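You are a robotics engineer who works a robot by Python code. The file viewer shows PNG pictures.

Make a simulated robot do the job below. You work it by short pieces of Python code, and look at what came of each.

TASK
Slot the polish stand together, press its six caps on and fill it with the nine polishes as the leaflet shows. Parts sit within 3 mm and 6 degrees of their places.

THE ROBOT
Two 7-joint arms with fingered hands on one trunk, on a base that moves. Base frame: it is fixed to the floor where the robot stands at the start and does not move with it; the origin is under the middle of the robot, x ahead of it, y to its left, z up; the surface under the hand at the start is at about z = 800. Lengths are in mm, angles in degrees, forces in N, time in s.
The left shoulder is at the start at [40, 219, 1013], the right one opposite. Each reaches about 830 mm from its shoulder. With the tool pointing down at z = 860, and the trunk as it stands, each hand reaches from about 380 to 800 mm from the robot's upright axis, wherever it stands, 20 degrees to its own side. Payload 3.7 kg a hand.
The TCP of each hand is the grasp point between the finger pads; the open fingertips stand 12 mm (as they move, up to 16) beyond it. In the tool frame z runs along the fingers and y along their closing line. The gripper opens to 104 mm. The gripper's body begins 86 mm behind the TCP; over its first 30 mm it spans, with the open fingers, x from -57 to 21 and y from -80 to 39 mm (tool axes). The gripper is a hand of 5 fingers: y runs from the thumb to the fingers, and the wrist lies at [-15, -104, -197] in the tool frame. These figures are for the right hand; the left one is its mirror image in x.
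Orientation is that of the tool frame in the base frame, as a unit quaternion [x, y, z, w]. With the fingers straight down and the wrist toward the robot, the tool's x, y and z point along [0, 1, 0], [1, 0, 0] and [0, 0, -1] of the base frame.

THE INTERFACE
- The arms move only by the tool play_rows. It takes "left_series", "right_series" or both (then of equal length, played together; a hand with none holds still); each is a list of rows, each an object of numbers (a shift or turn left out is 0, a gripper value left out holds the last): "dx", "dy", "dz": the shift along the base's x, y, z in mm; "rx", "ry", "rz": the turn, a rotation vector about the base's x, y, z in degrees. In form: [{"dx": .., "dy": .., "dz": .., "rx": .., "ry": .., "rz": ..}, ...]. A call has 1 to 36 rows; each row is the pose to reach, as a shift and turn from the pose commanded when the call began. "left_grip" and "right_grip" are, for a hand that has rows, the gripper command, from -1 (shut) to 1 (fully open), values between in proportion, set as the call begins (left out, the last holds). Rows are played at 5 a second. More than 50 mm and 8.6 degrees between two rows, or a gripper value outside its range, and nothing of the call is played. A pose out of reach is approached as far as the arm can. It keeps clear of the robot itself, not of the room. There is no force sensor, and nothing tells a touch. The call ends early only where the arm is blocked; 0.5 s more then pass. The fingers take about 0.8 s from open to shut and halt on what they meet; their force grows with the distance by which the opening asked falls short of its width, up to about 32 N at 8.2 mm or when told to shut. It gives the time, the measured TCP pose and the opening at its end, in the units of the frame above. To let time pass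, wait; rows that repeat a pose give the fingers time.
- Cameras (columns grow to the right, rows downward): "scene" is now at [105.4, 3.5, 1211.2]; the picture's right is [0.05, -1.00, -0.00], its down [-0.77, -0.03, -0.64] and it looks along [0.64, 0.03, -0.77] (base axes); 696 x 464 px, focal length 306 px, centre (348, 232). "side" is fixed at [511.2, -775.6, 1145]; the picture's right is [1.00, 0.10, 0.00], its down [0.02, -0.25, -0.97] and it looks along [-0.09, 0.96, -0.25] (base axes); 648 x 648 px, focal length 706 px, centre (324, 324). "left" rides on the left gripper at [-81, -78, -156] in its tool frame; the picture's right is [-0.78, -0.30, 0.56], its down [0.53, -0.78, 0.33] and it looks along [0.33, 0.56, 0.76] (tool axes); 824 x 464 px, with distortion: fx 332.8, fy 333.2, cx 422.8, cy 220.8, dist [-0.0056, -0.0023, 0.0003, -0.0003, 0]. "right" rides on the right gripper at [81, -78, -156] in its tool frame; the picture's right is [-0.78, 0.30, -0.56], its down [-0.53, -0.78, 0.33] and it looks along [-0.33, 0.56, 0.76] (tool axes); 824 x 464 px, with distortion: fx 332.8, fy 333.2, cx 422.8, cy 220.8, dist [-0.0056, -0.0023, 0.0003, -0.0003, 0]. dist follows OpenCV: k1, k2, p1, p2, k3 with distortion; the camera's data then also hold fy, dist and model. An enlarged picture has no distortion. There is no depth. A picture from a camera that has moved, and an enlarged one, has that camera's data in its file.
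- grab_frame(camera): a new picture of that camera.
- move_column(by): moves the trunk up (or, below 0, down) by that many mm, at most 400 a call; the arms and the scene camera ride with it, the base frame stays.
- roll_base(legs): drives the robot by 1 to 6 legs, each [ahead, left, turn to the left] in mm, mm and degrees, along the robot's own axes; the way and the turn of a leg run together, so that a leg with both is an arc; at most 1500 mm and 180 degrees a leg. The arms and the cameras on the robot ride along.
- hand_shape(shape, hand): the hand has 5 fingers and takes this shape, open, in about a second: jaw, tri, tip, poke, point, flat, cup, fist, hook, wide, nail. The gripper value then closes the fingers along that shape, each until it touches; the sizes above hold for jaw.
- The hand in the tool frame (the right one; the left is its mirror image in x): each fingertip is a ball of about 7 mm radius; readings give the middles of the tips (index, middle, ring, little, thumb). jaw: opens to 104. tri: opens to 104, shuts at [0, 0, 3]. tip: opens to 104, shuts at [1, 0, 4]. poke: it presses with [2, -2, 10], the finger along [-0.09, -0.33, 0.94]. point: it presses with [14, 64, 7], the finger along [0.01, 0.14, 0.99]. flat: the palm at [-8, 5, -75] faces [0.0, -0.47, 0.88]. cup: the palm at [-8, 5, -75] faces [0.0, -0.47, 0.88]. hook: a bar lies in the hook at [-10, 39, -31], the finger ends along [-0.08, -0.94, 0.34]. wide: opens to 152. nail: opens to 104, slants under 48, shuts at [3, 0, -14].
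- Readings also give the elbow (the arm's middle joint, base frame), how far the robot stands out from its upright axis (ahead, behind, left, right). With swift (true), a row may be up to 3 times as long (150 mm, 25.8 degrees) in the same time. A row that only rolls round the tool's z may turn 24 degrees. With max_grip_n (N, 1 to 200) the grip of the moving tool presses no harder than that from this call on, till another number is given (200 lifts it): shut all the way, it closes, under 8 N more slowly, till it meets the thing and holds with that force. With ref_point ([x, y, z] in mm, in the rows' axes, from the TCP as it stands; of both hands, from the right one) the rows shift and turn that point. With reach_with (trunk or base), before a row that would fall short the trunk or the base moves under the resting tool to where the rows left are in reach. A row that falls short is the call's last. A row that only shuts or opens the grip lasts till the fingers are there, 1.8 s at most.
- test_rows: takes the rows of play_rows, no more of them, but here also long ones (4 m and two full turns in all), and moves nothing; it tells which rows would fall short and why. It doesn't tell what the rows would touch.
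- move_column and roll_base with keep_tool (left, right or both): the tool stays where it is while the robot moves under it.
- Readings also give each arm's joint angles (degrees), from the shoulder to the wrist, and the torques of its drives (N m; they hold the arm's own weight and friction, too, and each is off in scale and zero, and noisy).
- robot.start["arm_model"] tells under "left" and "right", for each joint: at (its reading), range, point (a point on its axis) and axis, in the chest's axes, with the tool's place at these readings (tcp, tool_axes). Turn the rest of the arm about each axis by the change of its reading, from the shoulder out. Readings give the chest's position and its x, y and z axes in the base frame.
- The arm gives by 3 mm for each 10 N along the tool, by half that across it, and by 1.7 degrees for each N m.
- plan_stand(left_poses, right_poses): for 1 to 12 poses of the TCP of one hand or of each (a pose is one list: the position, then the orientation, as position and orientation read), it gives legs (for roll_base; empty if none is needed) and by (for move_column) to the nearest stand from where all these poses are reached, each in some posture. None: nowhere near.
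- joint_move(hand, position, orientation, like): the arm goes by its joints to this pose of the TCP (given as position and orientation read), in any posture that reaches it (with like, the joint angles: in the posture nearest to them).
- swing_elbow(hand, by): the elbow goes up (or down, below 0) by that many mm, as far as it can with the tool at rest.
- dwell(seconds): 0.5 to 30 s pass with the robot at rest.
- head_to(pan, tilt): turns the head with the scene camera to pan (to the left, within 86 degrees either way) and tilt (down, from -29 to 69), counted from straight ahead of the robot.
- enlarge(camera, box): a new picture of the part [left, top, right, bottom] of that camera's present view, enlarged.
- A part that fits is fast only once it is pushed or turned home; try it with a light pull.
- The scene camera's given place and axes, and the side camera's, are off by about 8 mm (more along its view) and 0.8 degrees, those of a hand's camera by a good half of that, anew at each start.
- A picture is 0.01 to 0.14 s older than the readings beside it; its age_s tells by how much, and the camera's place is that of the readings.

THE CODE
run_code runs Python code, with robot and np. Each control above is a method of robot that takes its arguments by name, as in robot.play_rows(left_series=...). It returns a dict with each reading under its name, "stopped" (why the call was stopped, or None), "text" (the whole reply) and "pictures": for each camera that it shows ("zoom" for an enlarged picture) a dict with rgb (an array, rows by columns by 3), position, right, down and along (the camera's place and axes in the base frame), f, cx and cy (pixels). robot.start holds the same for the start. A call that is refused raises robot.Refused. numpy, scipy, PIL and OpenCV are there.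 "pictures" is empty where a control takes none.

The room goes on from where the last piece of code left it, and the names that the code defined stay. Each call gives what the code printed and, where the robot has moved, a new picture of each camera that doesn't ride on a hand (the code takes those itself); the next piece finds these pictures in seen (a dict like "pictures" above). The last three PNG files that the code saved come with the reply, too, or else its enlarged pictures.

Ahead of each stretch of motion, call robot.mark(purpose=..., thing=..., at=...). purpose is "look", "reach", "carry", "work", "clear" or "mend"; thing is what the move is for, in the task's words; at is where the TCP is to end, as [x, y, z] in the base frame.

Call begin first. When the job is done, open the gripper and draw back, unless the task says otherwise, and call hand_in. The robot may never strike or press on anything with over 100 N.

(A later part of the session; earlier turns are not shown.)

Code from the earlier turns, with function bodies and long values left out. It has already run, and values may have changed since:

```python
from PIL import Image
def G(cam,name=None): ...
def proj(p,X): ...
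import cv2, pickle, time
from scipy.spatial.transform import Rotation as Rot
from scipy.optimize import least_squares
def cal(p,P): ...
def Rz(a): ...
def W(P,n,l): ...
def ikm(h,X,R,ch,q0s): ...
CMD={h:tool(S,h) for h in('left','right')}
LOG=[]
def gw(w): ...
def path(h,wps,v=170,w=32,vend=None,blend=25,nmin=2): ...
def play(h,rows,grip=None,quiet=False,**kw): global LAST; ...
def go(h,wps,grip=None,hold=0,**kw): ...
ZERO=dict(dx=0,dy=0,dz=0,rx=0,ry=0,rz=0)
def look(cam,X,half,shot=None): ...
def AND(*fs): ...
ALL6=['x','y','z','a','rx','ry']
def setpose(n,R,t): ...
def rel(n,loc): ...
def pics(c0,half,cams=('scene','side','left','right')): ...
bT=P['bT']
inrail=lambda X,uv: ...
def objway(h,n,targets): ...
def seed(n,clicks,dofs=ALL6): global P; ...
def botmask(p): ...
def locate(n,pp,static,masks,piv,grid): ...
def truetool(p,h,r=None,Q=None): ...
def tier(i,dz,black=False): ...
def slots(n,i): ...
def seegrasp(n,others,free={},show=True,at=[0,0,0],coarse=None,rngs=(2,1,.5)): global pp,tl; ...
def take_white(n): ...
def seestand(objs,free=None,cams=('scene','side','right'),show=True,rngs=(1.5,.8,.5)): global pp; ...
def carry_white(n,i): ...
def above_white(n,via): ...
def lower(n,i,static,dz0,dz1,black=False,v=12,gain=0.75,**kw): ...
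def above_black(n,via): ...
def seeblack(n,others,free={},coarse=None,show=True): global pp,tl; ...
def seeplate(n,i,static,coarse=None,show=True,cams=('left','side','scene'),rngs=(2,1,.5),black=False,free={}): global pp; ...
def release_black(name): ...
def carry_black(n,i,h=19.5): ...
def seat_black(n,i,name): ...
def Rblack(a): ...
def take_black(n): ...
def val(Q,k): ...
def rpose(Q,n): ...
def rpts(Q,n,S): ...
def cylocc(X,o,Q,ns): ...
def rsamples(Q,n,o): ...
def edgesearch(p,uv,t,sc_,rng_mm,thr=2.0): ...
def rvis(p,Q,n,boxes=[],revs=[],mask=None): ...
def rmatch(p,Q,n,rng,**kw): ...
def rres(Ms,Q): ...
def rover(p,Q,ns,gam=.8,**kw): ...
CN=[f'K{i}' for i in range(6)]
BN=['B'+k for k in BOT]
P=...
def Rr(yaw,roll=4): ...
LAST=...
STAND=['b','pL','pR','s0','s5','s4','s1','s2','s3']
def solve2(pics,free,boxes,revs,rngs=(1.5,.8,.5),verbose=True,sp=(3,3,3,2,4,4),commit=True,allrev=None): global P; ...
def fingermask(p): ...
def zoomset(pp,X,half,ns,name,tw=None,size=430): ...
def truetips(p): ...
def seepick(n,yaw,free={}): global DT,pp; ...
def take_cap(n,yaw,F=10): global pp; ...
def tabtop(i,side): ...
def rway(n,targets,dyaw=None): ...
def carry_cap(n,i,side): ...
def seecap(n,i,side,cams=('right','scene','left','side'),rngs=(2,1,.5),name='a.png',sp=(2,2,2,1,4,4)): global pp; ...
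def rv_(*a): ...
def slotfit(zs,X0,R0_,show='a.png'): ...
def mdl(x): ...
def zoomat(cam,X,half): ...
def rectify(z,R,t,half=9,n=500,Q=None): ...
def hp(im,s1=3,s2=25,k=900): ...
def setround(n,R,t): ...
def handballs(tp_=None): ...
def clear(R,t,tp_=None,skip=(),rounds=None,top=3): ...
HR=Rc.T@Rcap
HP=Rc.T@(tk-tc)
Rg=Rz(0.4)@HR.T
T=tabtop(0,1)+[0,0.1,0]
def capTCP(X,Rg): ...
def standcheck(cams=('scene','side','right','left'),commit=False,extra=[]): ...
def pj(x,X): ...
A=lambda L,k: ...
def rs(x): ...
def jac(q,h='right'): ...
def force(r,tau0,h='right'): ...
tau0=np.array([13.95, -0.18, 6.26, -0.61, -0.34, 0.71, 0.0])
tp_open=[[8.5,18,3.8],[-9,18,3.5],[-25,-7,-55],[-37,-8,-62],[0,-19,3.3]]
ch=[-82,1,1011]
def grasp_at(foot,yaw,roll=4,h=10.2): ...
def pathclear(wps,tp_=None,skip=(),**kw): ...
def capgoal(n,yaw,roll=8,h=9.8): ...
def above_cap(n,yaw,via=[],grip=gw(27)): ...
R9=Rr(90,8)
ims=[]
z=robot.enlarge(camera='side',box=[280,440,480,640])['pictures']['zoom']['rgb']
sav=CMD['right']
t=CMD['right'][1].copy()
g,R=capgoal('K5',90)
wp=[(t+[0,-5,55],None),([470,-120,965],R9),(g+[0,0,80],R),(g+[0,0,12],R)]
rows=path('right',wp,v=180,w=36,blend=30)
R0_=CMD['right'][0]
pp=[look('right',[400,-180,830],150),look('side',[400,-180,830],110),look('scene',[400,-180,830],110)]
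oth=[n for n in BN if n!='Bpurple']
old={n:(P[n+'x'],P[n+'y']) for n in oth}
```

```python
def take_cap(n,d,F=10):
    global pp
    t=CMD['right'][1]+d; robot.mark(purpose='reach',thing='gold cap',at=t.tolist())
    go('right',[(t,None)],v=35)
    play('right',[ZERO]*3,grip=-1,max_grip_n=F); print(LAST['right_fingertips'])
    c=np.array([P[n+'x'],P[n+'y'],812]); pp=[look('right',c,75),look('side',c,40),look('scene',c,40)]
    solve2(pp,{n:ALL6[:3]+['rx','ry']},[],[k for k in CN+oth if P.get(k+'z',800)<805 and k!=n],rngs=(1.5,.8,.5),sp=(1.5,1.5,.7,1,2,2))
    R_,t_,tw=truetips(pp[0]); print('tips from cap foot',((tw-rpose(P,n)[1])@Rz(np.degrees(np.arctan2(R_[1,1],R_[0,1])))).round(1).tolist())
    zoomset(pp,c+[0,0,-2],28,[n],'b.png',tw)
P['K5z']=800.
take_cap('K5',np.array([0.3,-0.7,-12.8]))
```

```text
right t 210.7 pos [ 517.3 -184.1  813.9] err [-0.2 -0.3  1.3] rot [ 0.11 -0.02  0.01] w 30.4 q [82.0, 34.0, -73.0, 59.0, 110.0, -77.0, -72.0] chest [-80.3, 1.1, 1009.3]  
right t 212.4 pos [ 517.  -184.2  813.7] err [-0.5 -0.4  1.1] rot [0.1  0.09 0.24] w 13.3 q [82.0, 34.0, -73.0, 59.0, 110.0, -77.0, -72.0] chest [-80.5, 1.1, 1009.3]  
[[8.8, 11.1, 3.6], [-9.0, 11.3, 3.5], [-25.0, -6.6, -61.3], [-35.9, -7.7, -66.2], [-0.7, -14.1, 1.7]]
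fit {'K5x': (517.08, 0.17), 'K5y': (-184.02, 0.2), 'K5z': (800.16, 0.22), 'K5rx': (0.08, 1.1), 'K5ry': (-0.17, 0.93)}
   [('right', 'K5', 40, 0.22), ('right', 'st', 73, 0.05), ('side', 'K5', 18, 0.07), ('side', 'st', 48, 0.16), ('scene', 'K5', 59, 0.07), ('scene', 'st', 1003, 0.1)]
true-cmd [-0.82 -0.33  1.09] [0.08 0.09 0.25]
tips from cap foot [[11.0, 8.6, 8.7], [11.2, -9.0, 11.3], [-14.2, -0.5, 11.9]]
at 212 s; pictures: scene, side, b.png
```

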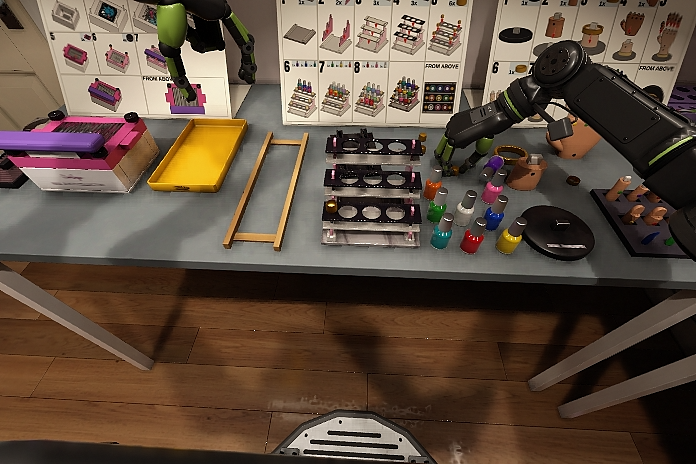

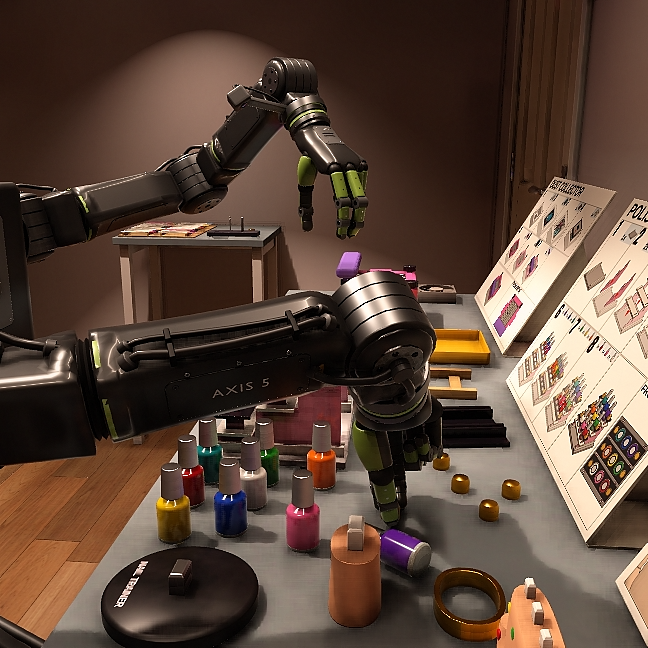

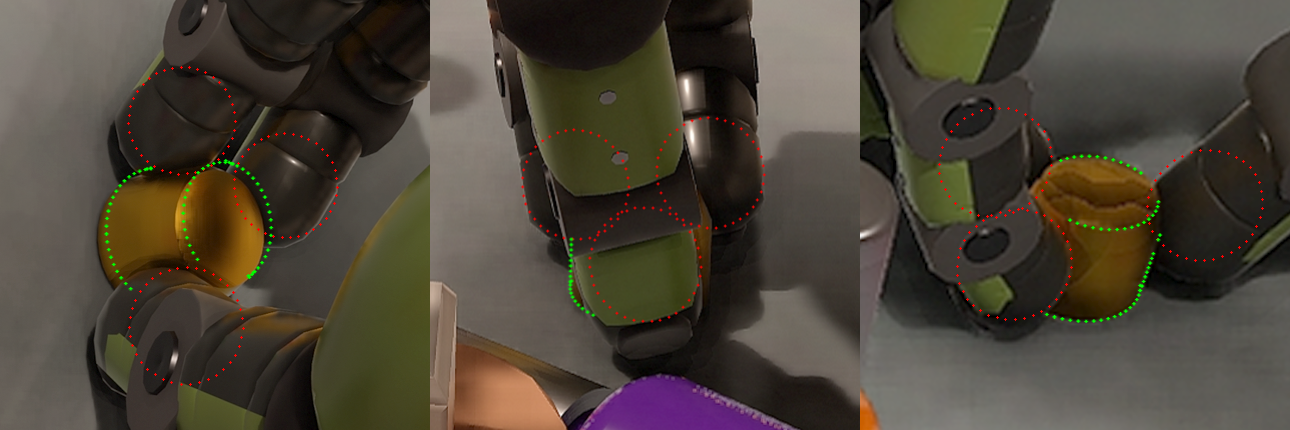

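```python
def holdrel(n):
    global HR,HP
    Rc,tc=CMD['right']; Rk,tk=rpose(P,n); HR=Rc.T@Rk; HP=Rc.T@(tk-tc)
def lift_look(n,X,tilt=35,dyaw=0,up=75,via=[]):
    holdrel(n); Rc,tc=CMD['right']; R=rv_(-tilt,0,0)@Rz(dyaw)@Rc
    wp=[(tc+[0,0,up],None)]+via+[(X,R)]
    print('ik',round(ikm('right',X,R,ch,[np.array(LAST['right_joint angles'])])[0],1),'clear',pathclear(wp,skip=[n],v=170,w=36,blend=30))
    robot.mark(purpose='carry',thing='gold cap, its slot turned to the camera on the way',at=list(map(float,X)))
    go('right',wp,v=170,w=36,blend=30)
    Rc,tc=CMD['right']; setround(n,Rc@HR,tc+Rc@HP)
def seeslot(n,name='a.png'):
    global pp,HR,HP
    Rc,tc=CMD['right']; tk=rpose(P,n)[1]
    pp=[look('right',tk+[0,0,-20],75),look('side',tk,40),look('scene',tk,60)]
    solve2(pp,{n:['x','y','z','rx','ry']},STAND,[],rngs=(3,2,1,.5),sp=(2,2,2,1,3,3))
    Rk,tk=rpose(P,n); z=zoomat('side',tk,22); q=cal(z,P)
    im=rectify(z,Rk,tk,half=9,n=360).astype(float)[...,0]; g=np.linspace(-9,9,360); A,B=np.meshgrid(g,-g)
    ins=np.hypot(A,B)<7; thr=(np.percentile(im[ins],85)+np.percentile(im[ins],15))/2; dk=ins&(im<thr)
    c=np.cov(A[dk],B[dk]); a0=0.5*np.degrees(np.arctan2(2*c[0,1],c[0,0]-c[1,1]))
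    u=np.linspace(-.85,.85,12); v=np.linspace(-.6,.6,4); L,Wd=5.665,2.58; an=np.arange(0,6.28,0.12)
    pts=np.concatenate([np.c_[u*L,0*u+s*Wd] for s in(1,-1)]+[np.c_[0*v+s*L,v*Wd] for s in(1,-1)]+[8.4*np.c_[np.cos(an),np.sin(an)]])
    tan=np.concatenate([np.tile([1,0],(24,1)),np.tile([0,1],(8,1)),np.c_[-np.sin(an),np.cos(an)]])
    def fr(x): return Rk@rv_(x[0],x[1],0)@Rz(x[2]),tk+x[3]*q['right']+x[4]*q['down']
    def im_(x,p): R,t=fr(x); return proj(q,np.c_[p,0*p[:,0]]@R.T+t)
    x=np.array([0,0,a0,0,0.]); sc_=q['f']/((tk-q['position'])@q['along'])
    for rg in(.6,.4,.3):
        uv=im_(x,pts); t=im_(x,pts+0.1*tan)-uv; t/=np.linalg.norm(t,axis=1)[:,None]
        m,nrm,good=edgesearch(z,uv,t,np.full(len(uv),sc_),rg)
        s=least_squares(lambda x:np.r_[(((im_(x,pts)-m)*nrm).sum(1)/sc_)[good]/0.08,x[:2]/1.0],x,loss='soft_l1'); x=s.x
    R,t=fr(x); HR=Rc.T@R; HP=Rc.T@(tk-tc); Rg=Rz(P['pLa'])@HR.T; yaw=np.degrees(np.arctan2(Rg[1,1],Rg[0,1]))
    print('slot',x.round(2),'a0',round(a0,1),'res',np.median(np.abs(s.fun)*.08).round(3),'hand yaw to place',round(yaw,1),'tool z',Rg[:,2].round(2),'HP',HP.round(1))
    o=cv2.resize((255*(z['rgb']/255.)**0.55).astype(np.uint8),None,fx=2,fy=2,interpolation=cv2.INTER_CUBIC)
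    for a,b in im_(x,pts)*2: cv2.circle(o,(int(a),int(b)),1,(0,255,0),-1)
    zoomset(pp,tk,24,[n],name); Image.fromarray(np.hstack([np.array(Image.open(name)),o[430:860,400:900]])).save(name)
    return yaw
lift_look('K5',np.array([405,-135,960.]))
yaw=seeslot('K5')
```

```text
ik 23.6 clear (26.8, 'Bpurple', 36, 0, 10, array([ 518., -184.,  820.]))
right t 214.8 pos [ 404.5 -136.5  959.3] err [-0.5 -1.5 -0.7] rot [-0.25  0.12  0.19] w 11.9 q [107.0, 26.0, -84.0, 84.0, 100.0, -100.0, -35.0] chest [-82.9, 1.1, 1010.4]  
fit {'K5x': (404.77, 0.13), 'K5y': (-143.77, 0.17), 'K5z': (948.48, 0.13), 'K5rx': (-36.19, 0.69), 'K5ry': (1.62, 0.74)}
   [('right', 'st', 167, 0.06), ('side', 'st', 422, 0.11), ('scene', 'st', 115, 0.11), ('right', 'K5', 70, 0.08), ('side', 'K5', 90, 0.13), ('scene', 'K5', 75, 0.08)]
slot [-0.58  1.13  4.01 -0.23  0.22] a0 8.8 res 0.011 hand yaw to place 85.4 tool z [ 0.19  0.02 -0.98] HP [ 2.2 -0.6 14.3]
at 215 s; pictures: scene, side, a.png
```

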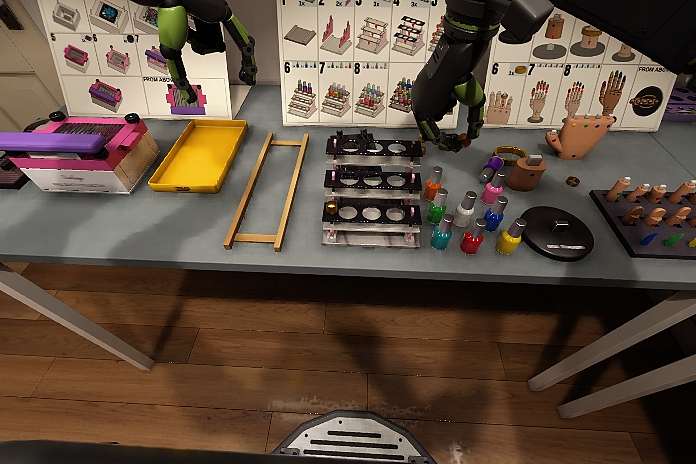

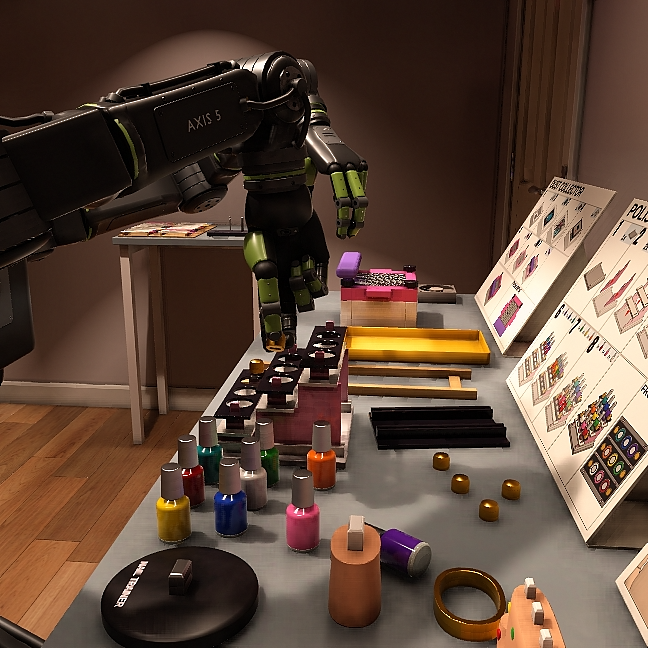

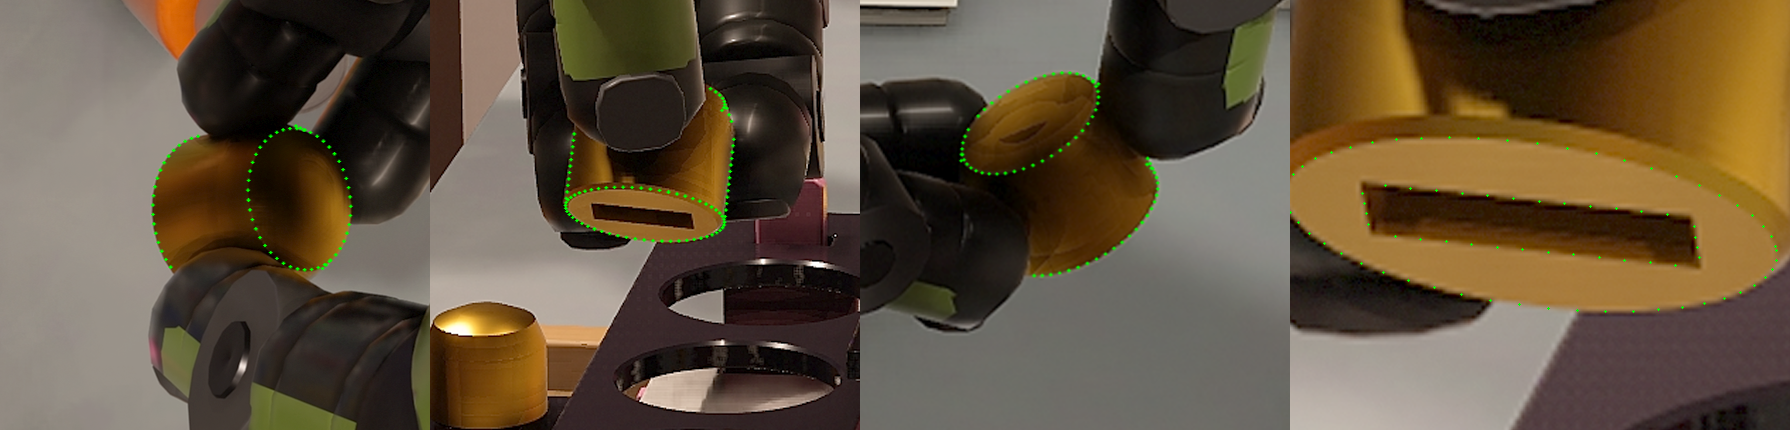

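```python
def to_tab(n,i,side,Rpick,via=[],k=0.4,gap=2.2,hp=None):
    global Rg,T
    T=tabtop(i,side); Rm=Rz(P['pLa'])@HR.T; yaw=np.degrees(np.arctan2(Rm[1,1],Rm[0,1])); Rn=Rz(yaw-np.degrees(np.arctan2(Rpick[1,1],Rpick[0,1])))@Rpick
    Rg=Rot.from_rotvec(k*Rot.from_matrix(Rm@Rn.T).as_rotvec()).as_matrix()@Rn; h=HP if hp is None else hp
    wp=[(np.array(X,float),Rg if R is None else R) for X,R in via]+[(T+[-2,0,42]-Rg@h,Rg),(T+[0,0,16]-Rg@h,Rg),(T+[0,0,gap]-Rg@h,Rg)]
    print('clear',pathclear(wp,skip=[n],v=130,w=36,blend=18),'seated',clear(Rg,T-[0,0,9]-Rg@h,skip=[n]))
    robot.mark(purpose='carry',thing='gold cap to its tab',at=wp[-1][0].tolist())
    go('right',wp,v=130,w=36,blend=18); setround(n,np.eye(3),T+[0,0,gap])
    return seecap(n,i,side,cams=('right','scene','side'),rngs=(3,2,1,.5))
d=to_tab('K5',0,-1,Rr(90,8),via=[([350,-95,945],None)],hp=np.array([1.5,-0.3,13.3]))
```

```text
clear (7.4, 'pR', 0, 9, 10, array([347., -75., 881.])) seated [(1.8, 's1', 0), (3.0, 'pR', 0), (8.6, 's2', 18)]
right t 217.2 pos [345.6 -73.7 881. ] err [-1.6  1.3  0.3] rot [ 0.13  0.24 -0.18] w 11.4 q [89.0, 46.0, -76.0, 112.0, 100.0, -64.0, -22.0] chest [-81.4, -0.2, 1008.4]  
fit {'K5x': (346.28, 0.15), 'K5y': (-75.05, 0.17), 'K5z': (867.18, 0.11), 'K5rx': (-0.63, 0.81), 'K5ry': (1.59, 0.69)}
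   [('right', 'st', 245, 0.1), ('scene', 'st', 561, 0.15), ('side', 'st', 342, 0.12), ('right', 'K5', 63, 0.04), ('scene', 'K5', 65, 0.06), ('side', 'K5', 52, 0.06)]
cap foot from tab top [-1.48  0.1   2.03] tilt -0.6 1.6
at 217 s; pictures: scene, side, a.png
```

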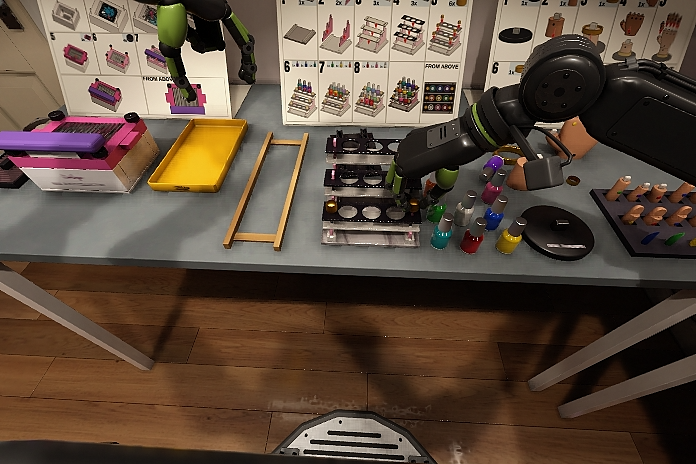

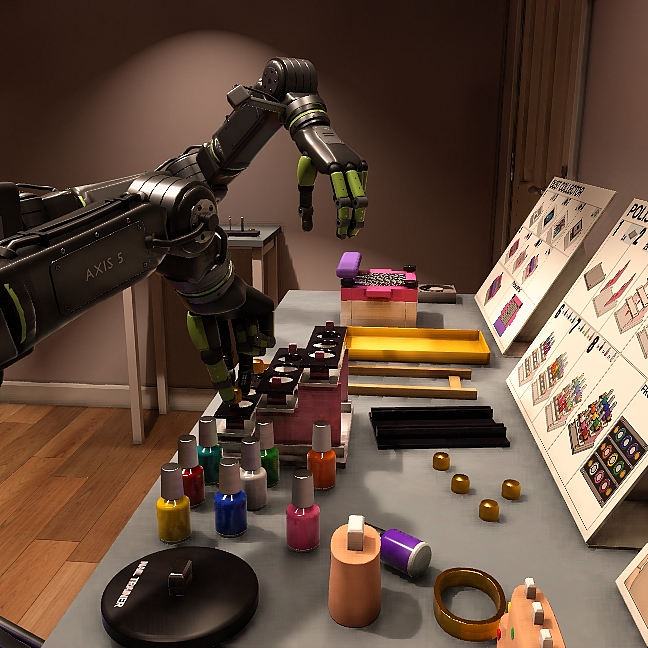

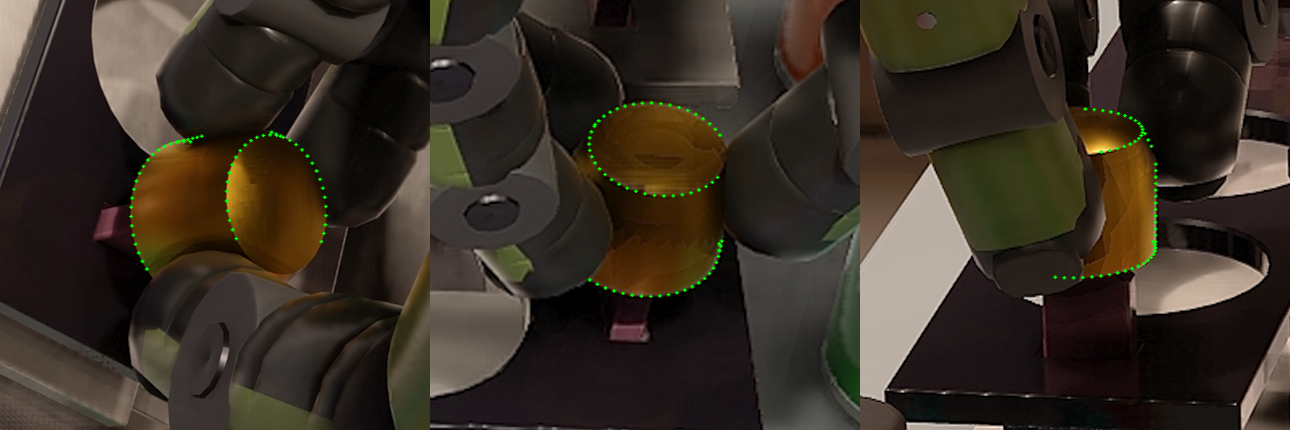

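```python
def insert(n,i,side,d,depth=6,gain=0.72,name='a.png'):
    global tau0,zref
    T=tabtop(i,side); tau0=np.array(LAST['right_joint torques']); P[n+'rx']*=0.6; P[n+'ry']*=0.7
    o=np.array([d[0],d[1],0])*(1-gain); wp=rway(n,[T+o+[0,0,0.9],T+o+[0,0,-depth]])
    robot.mark(purpose='work',thing='press gold cap onto its tab',at=wp[-1][0].tolist())
    go('right',wp,v=12,w=10,blend=0.4); F=force(LAST,tau0)[0]; print('force',F.round(1))
    setround(n,np.eye(3),T+[0,0,-depth+max(0,-F[2]-1)/1.5])
    return seecap(n,i,side,cams=('right','scene','side'),rngs=(2.5,1.5,1,.5),name=name)
d=insert('K5',0,-1,d)
```

```text
right t 218.6 pos [348.3 -74.5 873.4] err [0.3 0.6 0.7] rot [ 0.16 -0.05 -0.15] w 11.3 q [88.0, 47.0, -76.0, 114.0, 98.0, -63.0, -22.0] chest [-81.6, -0.2, 1008.4]  
force [ 1.1  1.8 -2.2]
fit {'K5x': (347.7, 0.14), 'K5y': (-75.54, 0.18), 'K5z': (859.68, 0.11), 'K5rx': (-1.54, 0.83), 'K5ry': (4.42, 0.66)}
   [('right', 'st', 241, 0.07), ('scene', 'st', 550, 0.15), ('side', 'st', 323, 0.11), ('right', 'K5', 62, 0.04), ('scene', 'K5', 63, 0.07), ('side', 'K5', 46, 0.05)]
cap foot from tab top [-0.06 -0.38 -5.46] tilt -1.5 4.4
at 219 s; pictures: scene, side, a.png
```

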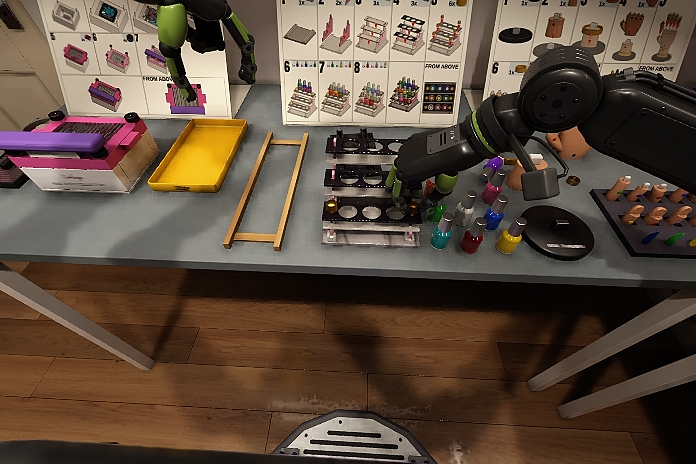

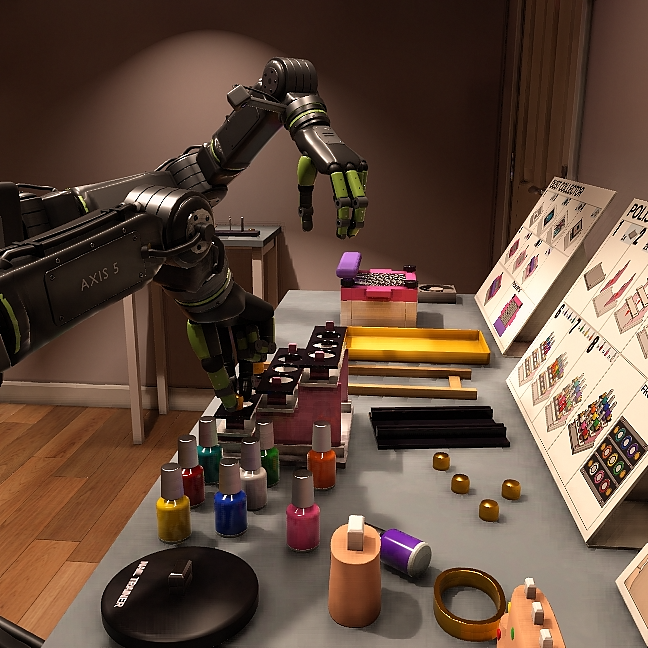

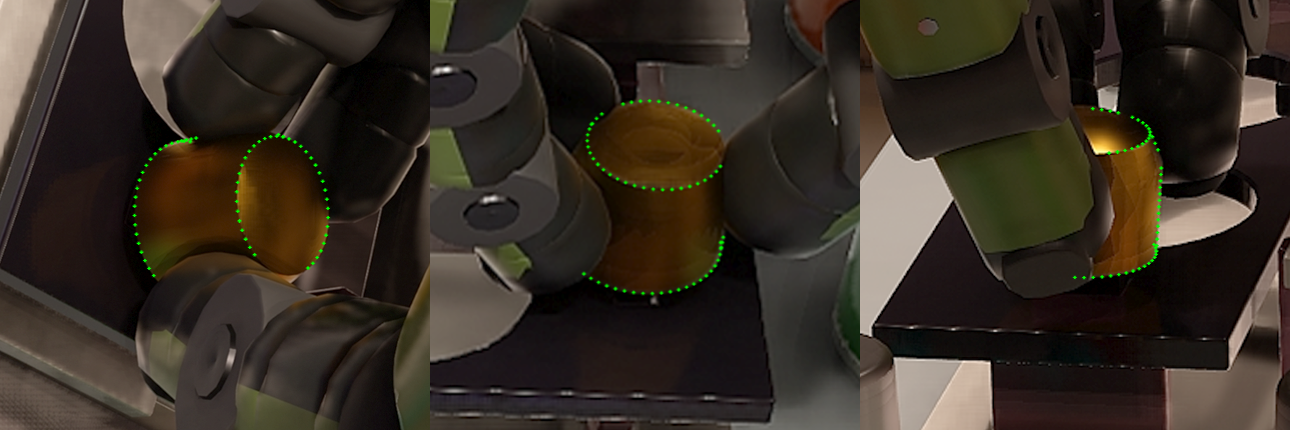

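```python
t=CMD['right'][1].copy()
go('right',[(t+[-1.0,0.0,-1.0],None),(t+[-0.9,-0.6,-8.5],None)],v=12,blend=0.3); F=force(LAST,tau0)[0]; print('force',F.round(1),LAST['right_fingertips'])
setround('K5',np.eye(3),T+[0,0,-8])
d=seecap('K5',0,-1,cams=('right','scene','side'),rngs=(2.5,1.5,1,.5))
```

```text
right t 220.0 pos [346.  -74.7 868.1] err [-1.1  1.   3.9] rot [ 0.37 -0.4  -0.13] w 12.3 q [88.0, 47.0, -76.0, 114.0, 97.0, -62.0, -22.0] chest [-83.6, -0.1, 1008.8]  
force [  0.8   1.2 -11.3] [[7.8, 9.9, 3.5], [-9.2, 11.5, 3.0], [-25.2, -3.6, -64.9], [-37.0, -4.7, -71.1], [-0.4, -13.8, 1.5]]
fit {'K5x': (347.53, 0.16), 'K5y': (-75.44, 0.23), 'K5z': (857.38, 0.11), 'K5rx': (-0.3, 0.97), 'K5ry': (-0.2, 0.7)}
   [('right', 'st', 211, 0.09), ('scene', 'st', 525, 0.18), ('side', 'st', 316, 0.14), ('right', 'K5', 48, 0.05), ('scene', 'K5', 58, 0.03), ('side', 'K5', 54, 0.07)]
cap foot from tab top [-0.23 -0.28 -7.76] tilt -0.3 -0.2
at 220 s; pictures: scene, side, a.png
```

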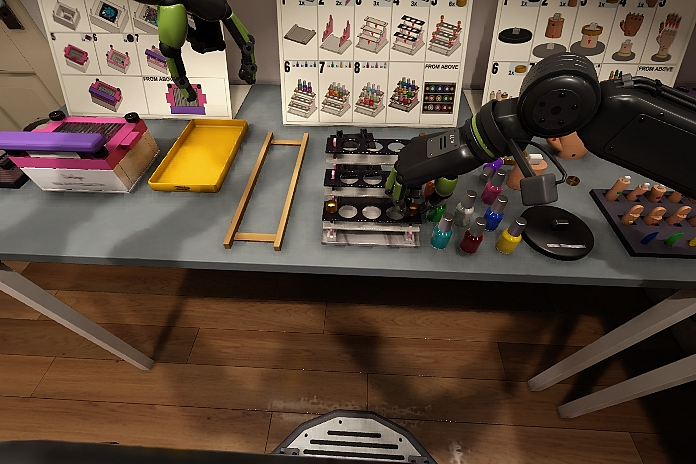

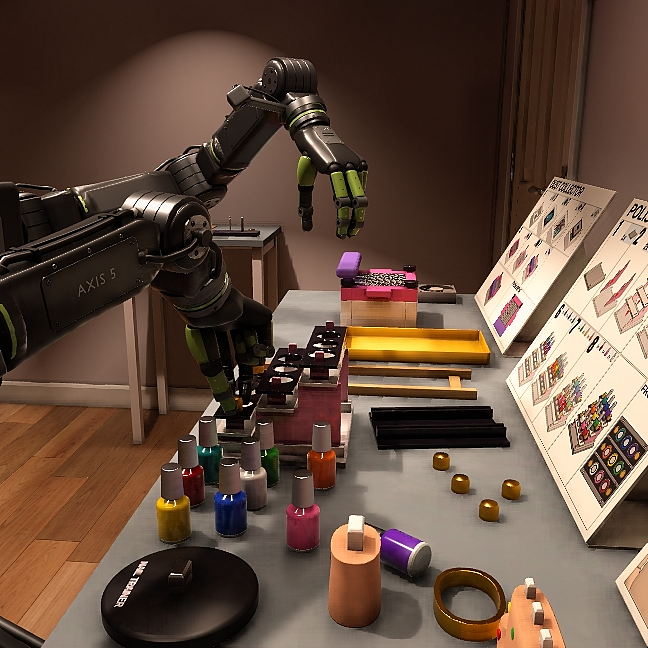

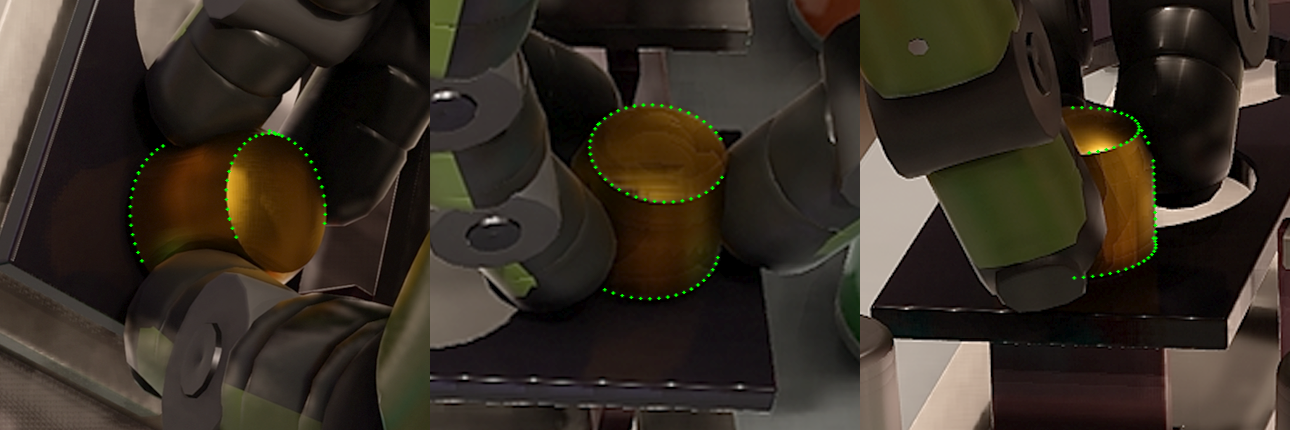

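```python
def pull(n,i,side,up,lat=(0,0),name='b.png'):
    t=CMD['right'][1].copy(); robot.mark(purpose='work',thing='check the gold cap with a light pull',at=(t+[0,0,up]).tolist())
    go('right',[(t+[lat[0],lat[1],up],None)],v=15,nmin=3); print('force',force(LAST,tau0)[0].round(1))
    z0=P[n+'z']; P[n+'z']+=1.0; T=tabtop(i,side); c=T+[0,0,8]; pn='pL' if side>0 else 'pR'; sn=['s1','s2','s3'][i]
    pq=[look('right',c+[10,-side*15,-8],70),look('scene',W(P,'b',[0,0,60]),115),look('side',W(P,'b',[0,0,60]),115)]
    Q=solve2(pq,{n:['x','y','z','rx','ry'],'pL':ALL6,'pR':ALL6,'s1':ALL6,'s2':ALL6,'s3':ALL6,'s0':ALL6,'s5':ALL6,'s4':ALL6},STAND,[],rngs=(2,1.2,.6),commit=False,verbose=False,sp=(2,2,2,1,2,2))
    P[n+'z']=z0; loc=[0,side*64,0]
    print('cap moved',(rpose(Q,n)[1]-rpose(P,n)[1]).round(2),'tilt',round(Q[n+'rx'],1),round(Q[n+'ry'],1),'| tab',(W(Q,pn,[(i-1)*46,0,56+30*i])-T).round(2),'| plate',(W(Q,sn,loc)-W(P,sn,loc)).round(2))
    sav=dict(P); P.update(Q); zoomset(pq,rpose(P,n)[1]+[0,0,4],24,[n],name); P.update(sav)
pull('K5',0,-1,8,lat=(0,0.6))
```

```text
right t 221.3 pos [347.1 -77.2 872.3] err [ 0.  -2.1  0.1] rot [ 0.03 -0.04 -0.05] w 12.1 q [88.0, 47.0, -76.0, 114.0, 98.0, -63.0, -22.0] chest [-81.8, 0.6, 1007.5]  
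force [ 0.1  0.8 -0.8]
cap moved [ 0.4  -1.37  2.18] tilt -1.2 1.9 | tab [ 0.02 -1.22  0.1 ] | plate [ 0.05 -0.94  0.3 ]
at 221 s; pictures: scene, side, b.png
```

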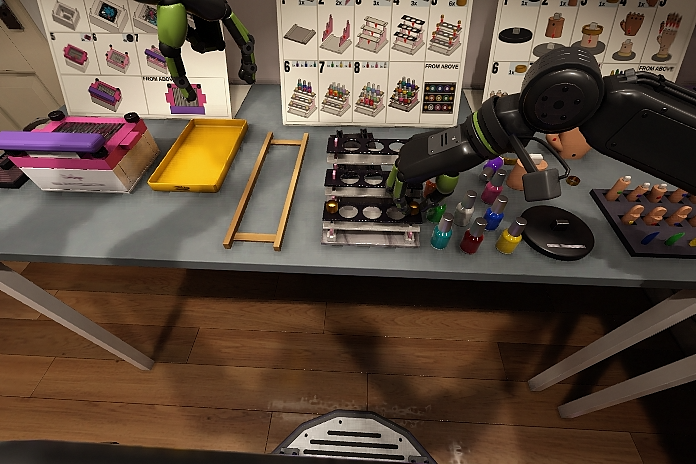

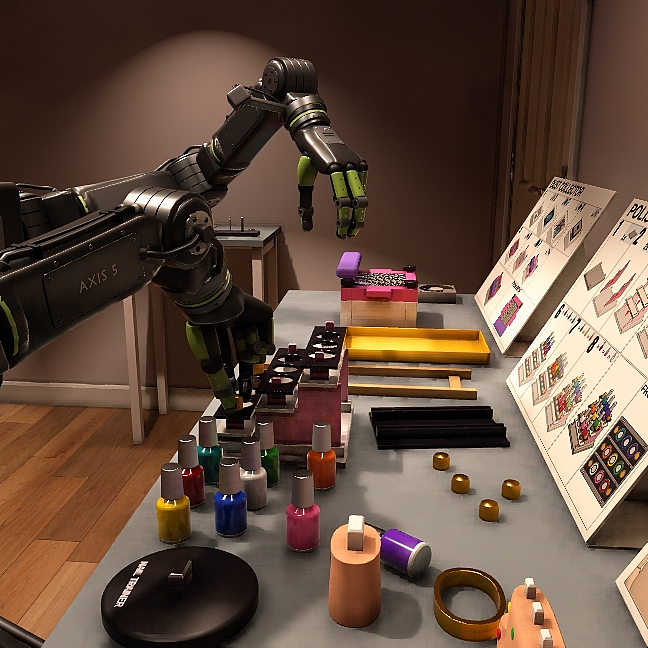

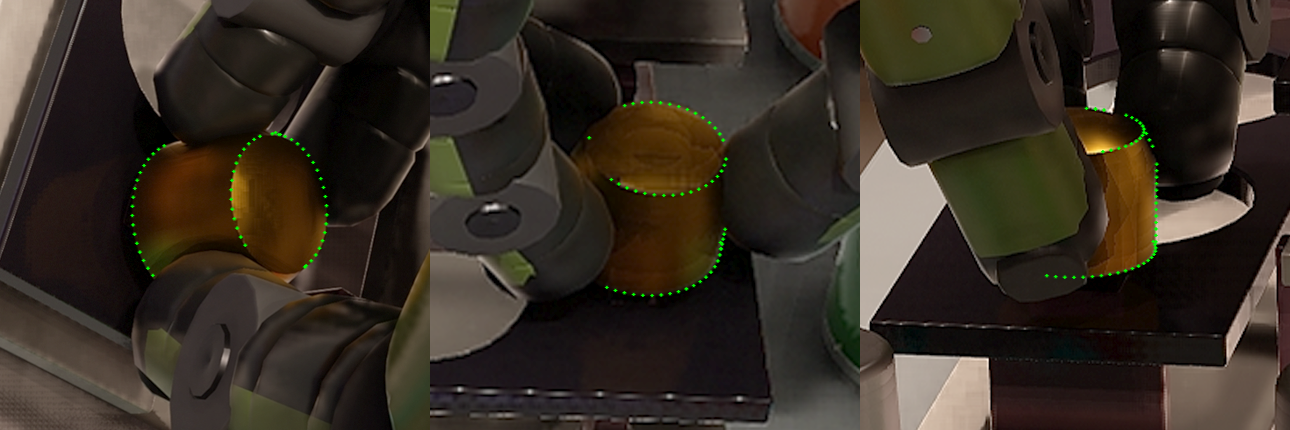

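```python
t=CMD['right'][1].copy()
robot.mark(purpose='work',thing='press gold cap home',at=(t+[0,0,-6]).tolist())
go('right',[(t+[-0.2,0.8,-3],None),(t+[0.3,-0.3,-16],None)],v=15,blend=0.5,grip=-1,max_grip_n=18); F=force(LAST,tau0)[0]; print('force',F.round(1),LAST['right_fingertips'])
setround('K5',np.eye(3),T+[0,0,-7.7])
d=seecap('K5',0,-1,cams=('right','scene','side'),rngs=(2.5,1.5,1,.5))
```

```text
right t 223.1 pos [347.5 -73.9 869. ] err [ 0.1  1.5 12.8] rot [ 0.93 -0.77 -0.09] w 9.8 q [87.0, 48.0, -77.0, 114.0, 97.0, -61.0, -22.0] chest [-83.7, 0.4, 1011.6]  
force [  0.1   1.  -22.6] [[7.9, 10.3, 3.6], [-9.9, 8.3, 2.5], [-25.2, -3.6, -64.9], [-37.0, -4.7, -71.1], [-0.4, -13.8, 1.5]]
fit {'K5x': (347.42, 0.16), 'K5y': (-74.57, 0.24), 'K5z': (856.63, 0.13), 'K5rx': (-2.26, 1.01), 'K5ry': (-0.14, 0.7)}
   [('right', 'st', 221, 0.15), ('scene', 'st', 515, 0.18), ('side', 'st', 277, 0.25), ('right', 'K5', 50, 0.03), ('scene', 'K5', 42, 0.06), ('side', 'K5', 43, 0.06)]
cap foot from tab top [-0.34  0.58 -8.51] tilt -2.3 -0.1
at 223 s; pictures: scene, side, a.png
```

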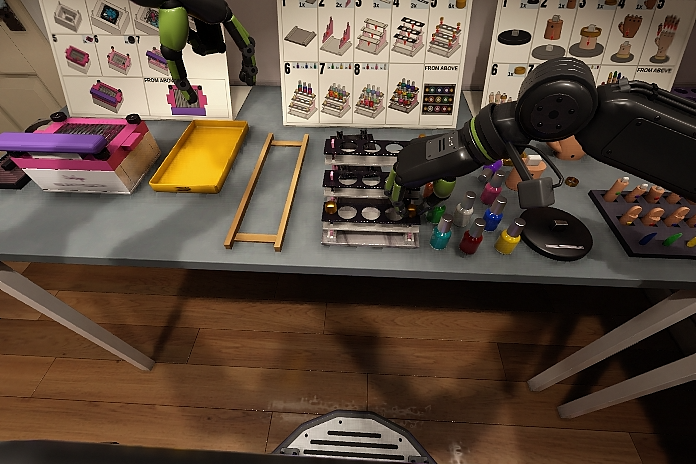

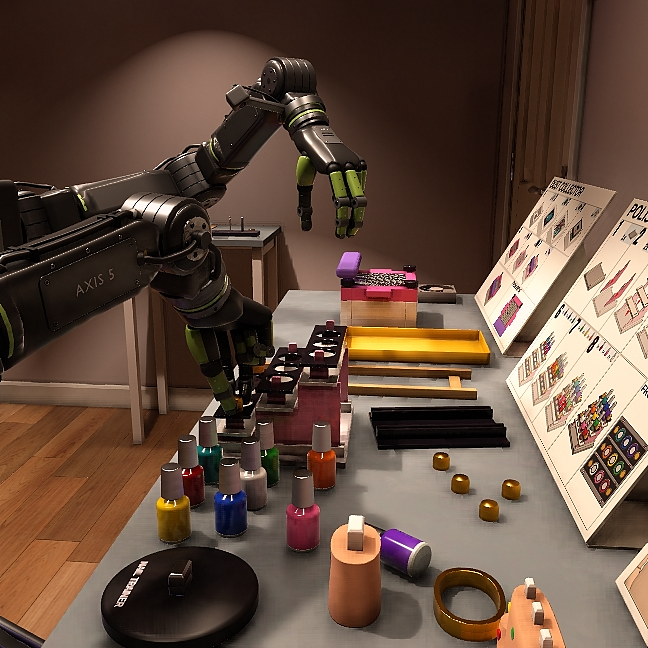

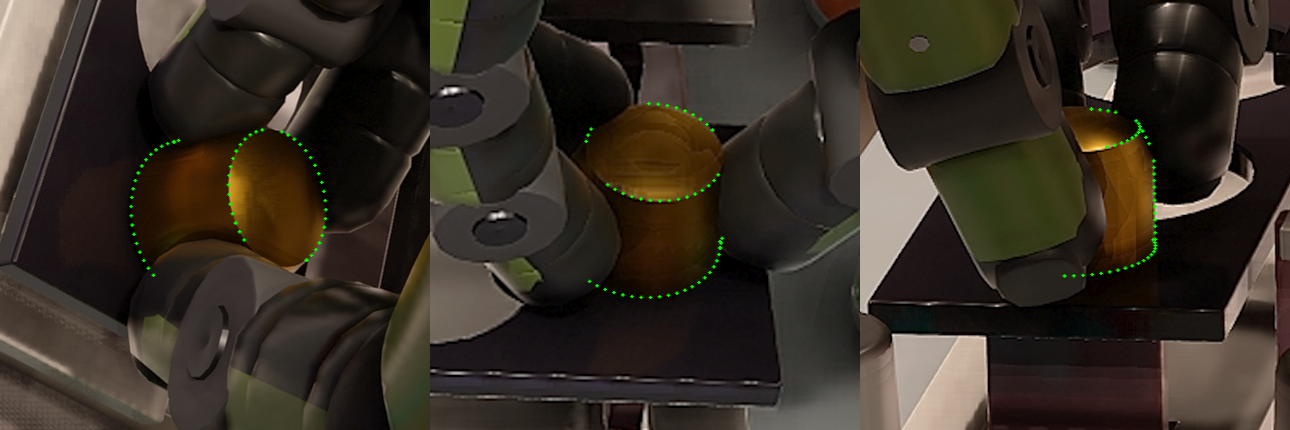

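```python
pull('K5',0,-1,16,lat=(-0.3,0.3))
```

```text
right t 225.1 pos [347.5 -74.8 871.9] err [ 0.4  0.3 -0.3] rot [ 0.27 -0.16 -0.14] w 9.1 q [88.0, 47.0, -77.0, 114.0, 98.0, -62.0, -22.0] chest [-81.8, -0.2, 1009.8]  
force [-1.2 -0.4  1.3]
cap moved [ 0.35 -0.69  2.08] tilt -1.2 0.5 | tab [-0.01  0.14  2.21] | plate [-0.28 -0.13  2.37]
at 225 s; pictures: scene, side, b.png
```

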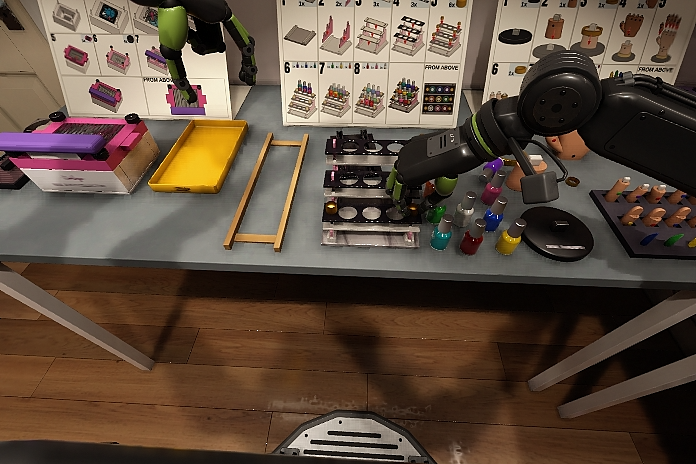

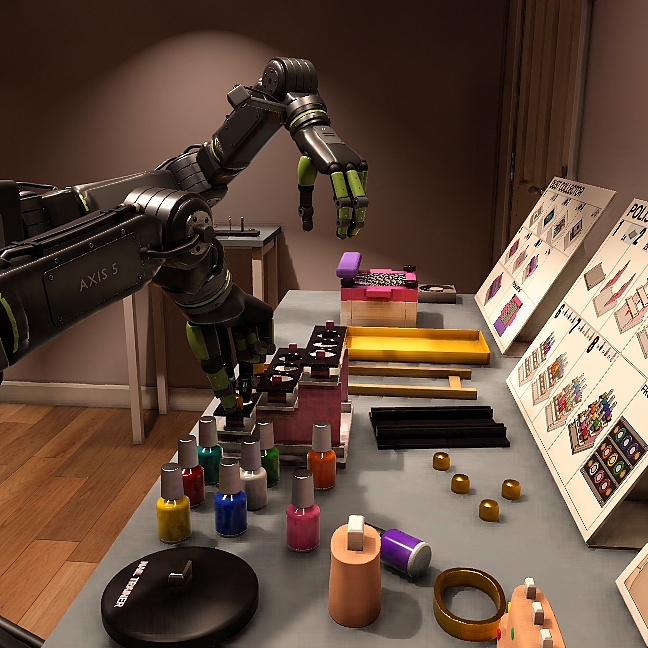

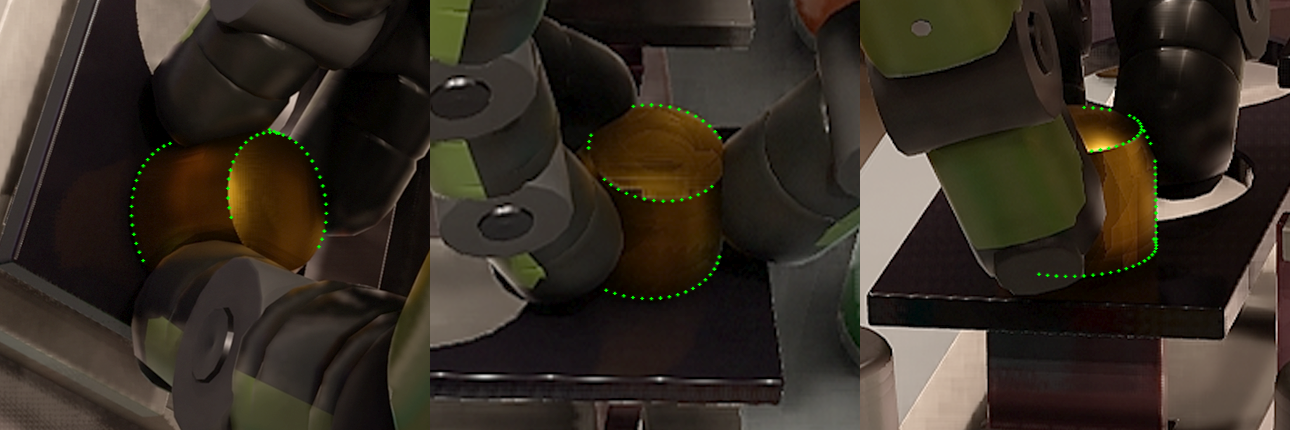

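```python
def letgo(n,i,side,down=4.2,lat=(0,0),up=34):
    t=CMD['right'][1].copy(); robot.mark(purpose='clear',thing='gold cap',at=(t+[0,0,up-down]).tolist())
    go('right',[(t+[lat[0],lat[1],-down],None)],v=15,nmin=2); print('force',force(LAST,tau0)[0].round(1))
    play('right',[ZERO,ZERO,dict(ZERO,dz=4),dict(ZERO,dz=up*0.5),dict(ZERO,dz=up,dx=-2)],grip=gw(26),max_grip_n=10)
    setround(n,np.eye(3),tabtop(i,side)-[0,0,8.5])
CAPAT={'K0':(0,1),'K5':(0,-1)}
def allcheck(cams=('scene','side','right','left'),name='a.png'):
    global pq
    pq=pics(W(P,'b',[0,0,60]),120,cams); fr={'b':['x','y','a'],'pL':ALL6,'pR':ALL6,'s1':ALL6,'s2':ALL6,'s3':ALL6,'s0':['x','y'],'s5':['x','y'],'s4':['x','y']}
    fr.update({n:['x','y','z','rx','ry'] for n in CAPAT})
    solve2(pq,fr,STAND,[n for n in oth if n not in globals().get('BOTAT',{})],rngs=(2,1,.6),verbose=False,sp=(2,2,2,1,2,2))
    rel('pL',[0,64,bT]); rel('pR',[0,-64,bT])
    for k,n in enumerate(['s1','s2','s3']): rel(n,[(k-1)*46,0,bT+46+30*k])
    for n,(i,s_) in CAPAT.items(): print(n,(rpose(P,n)[1]-tabtop(i,s_)).round(2),'z',round(P[n+'z'],2),'tilt',round(P[n+'rx'],1),round(P[n+'ry'],1))
    ims=[]
    for n in CAPAT: zoomset(pq,rpose(P,n)[1]+[0,0,4],20,[n],name,size=330); ims.append(np.array(Image.open(name)))
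    Image.fromarray(np.vstack(ims[-4:])).save(name)
letgo('K5',0,-1)
allcheck()
```

```text
right t 225.9 pos [347.7 -75.  869.8] err [0.6 0.1 1.8] rot [ 0.26 -0.28 -0.14] w 9.1 q [88.0, 47.0, -77.0, 114.0, 97.0, -62.0, -22.0] chest [-81.8, 0.7, 1011.2]  
force [ 0.4  0.2 -5.1]
right t 228.1 pos [345.8 -75.3 902.8] err [ 0.7 -0.2  0.8] rot [ 0.15 -0.16 -0.15] w 27.3 q [91.0, 47.0, -74.0, 113.0, 101.0, -65.0, -22.0] chest [-81.5, 0.6, 1011.2]  
pL off (base axes) [ 0.77 -0.24 -0.16] rot [-0.08 -0.01 -0.18]
pR off (base axes) [ 0.65  0.14 -0.15] rot [ 0.16 -0.    0.07]
s1 off (base axes) [ 0.38  0.22 -0.23] rot [-0.04  0.25 -0.09]
s2 off (base axes) [ 0.71 -0.08 -0.14] rot [ 0.01 -0.04 -0.37]
s3 off (base axes) [ 0.92  0.03 -0.13] rot [-0.05  0.13 -0.23]
K0 [ 0.11  0.02 -7.63] z 857.53 tilt 0.2 -0.1
K5 [-0.13  0.06 -8.73] z 856.44 tilt 0.3 -0.1
at 228 s; pictures: scene, side, a.png
```

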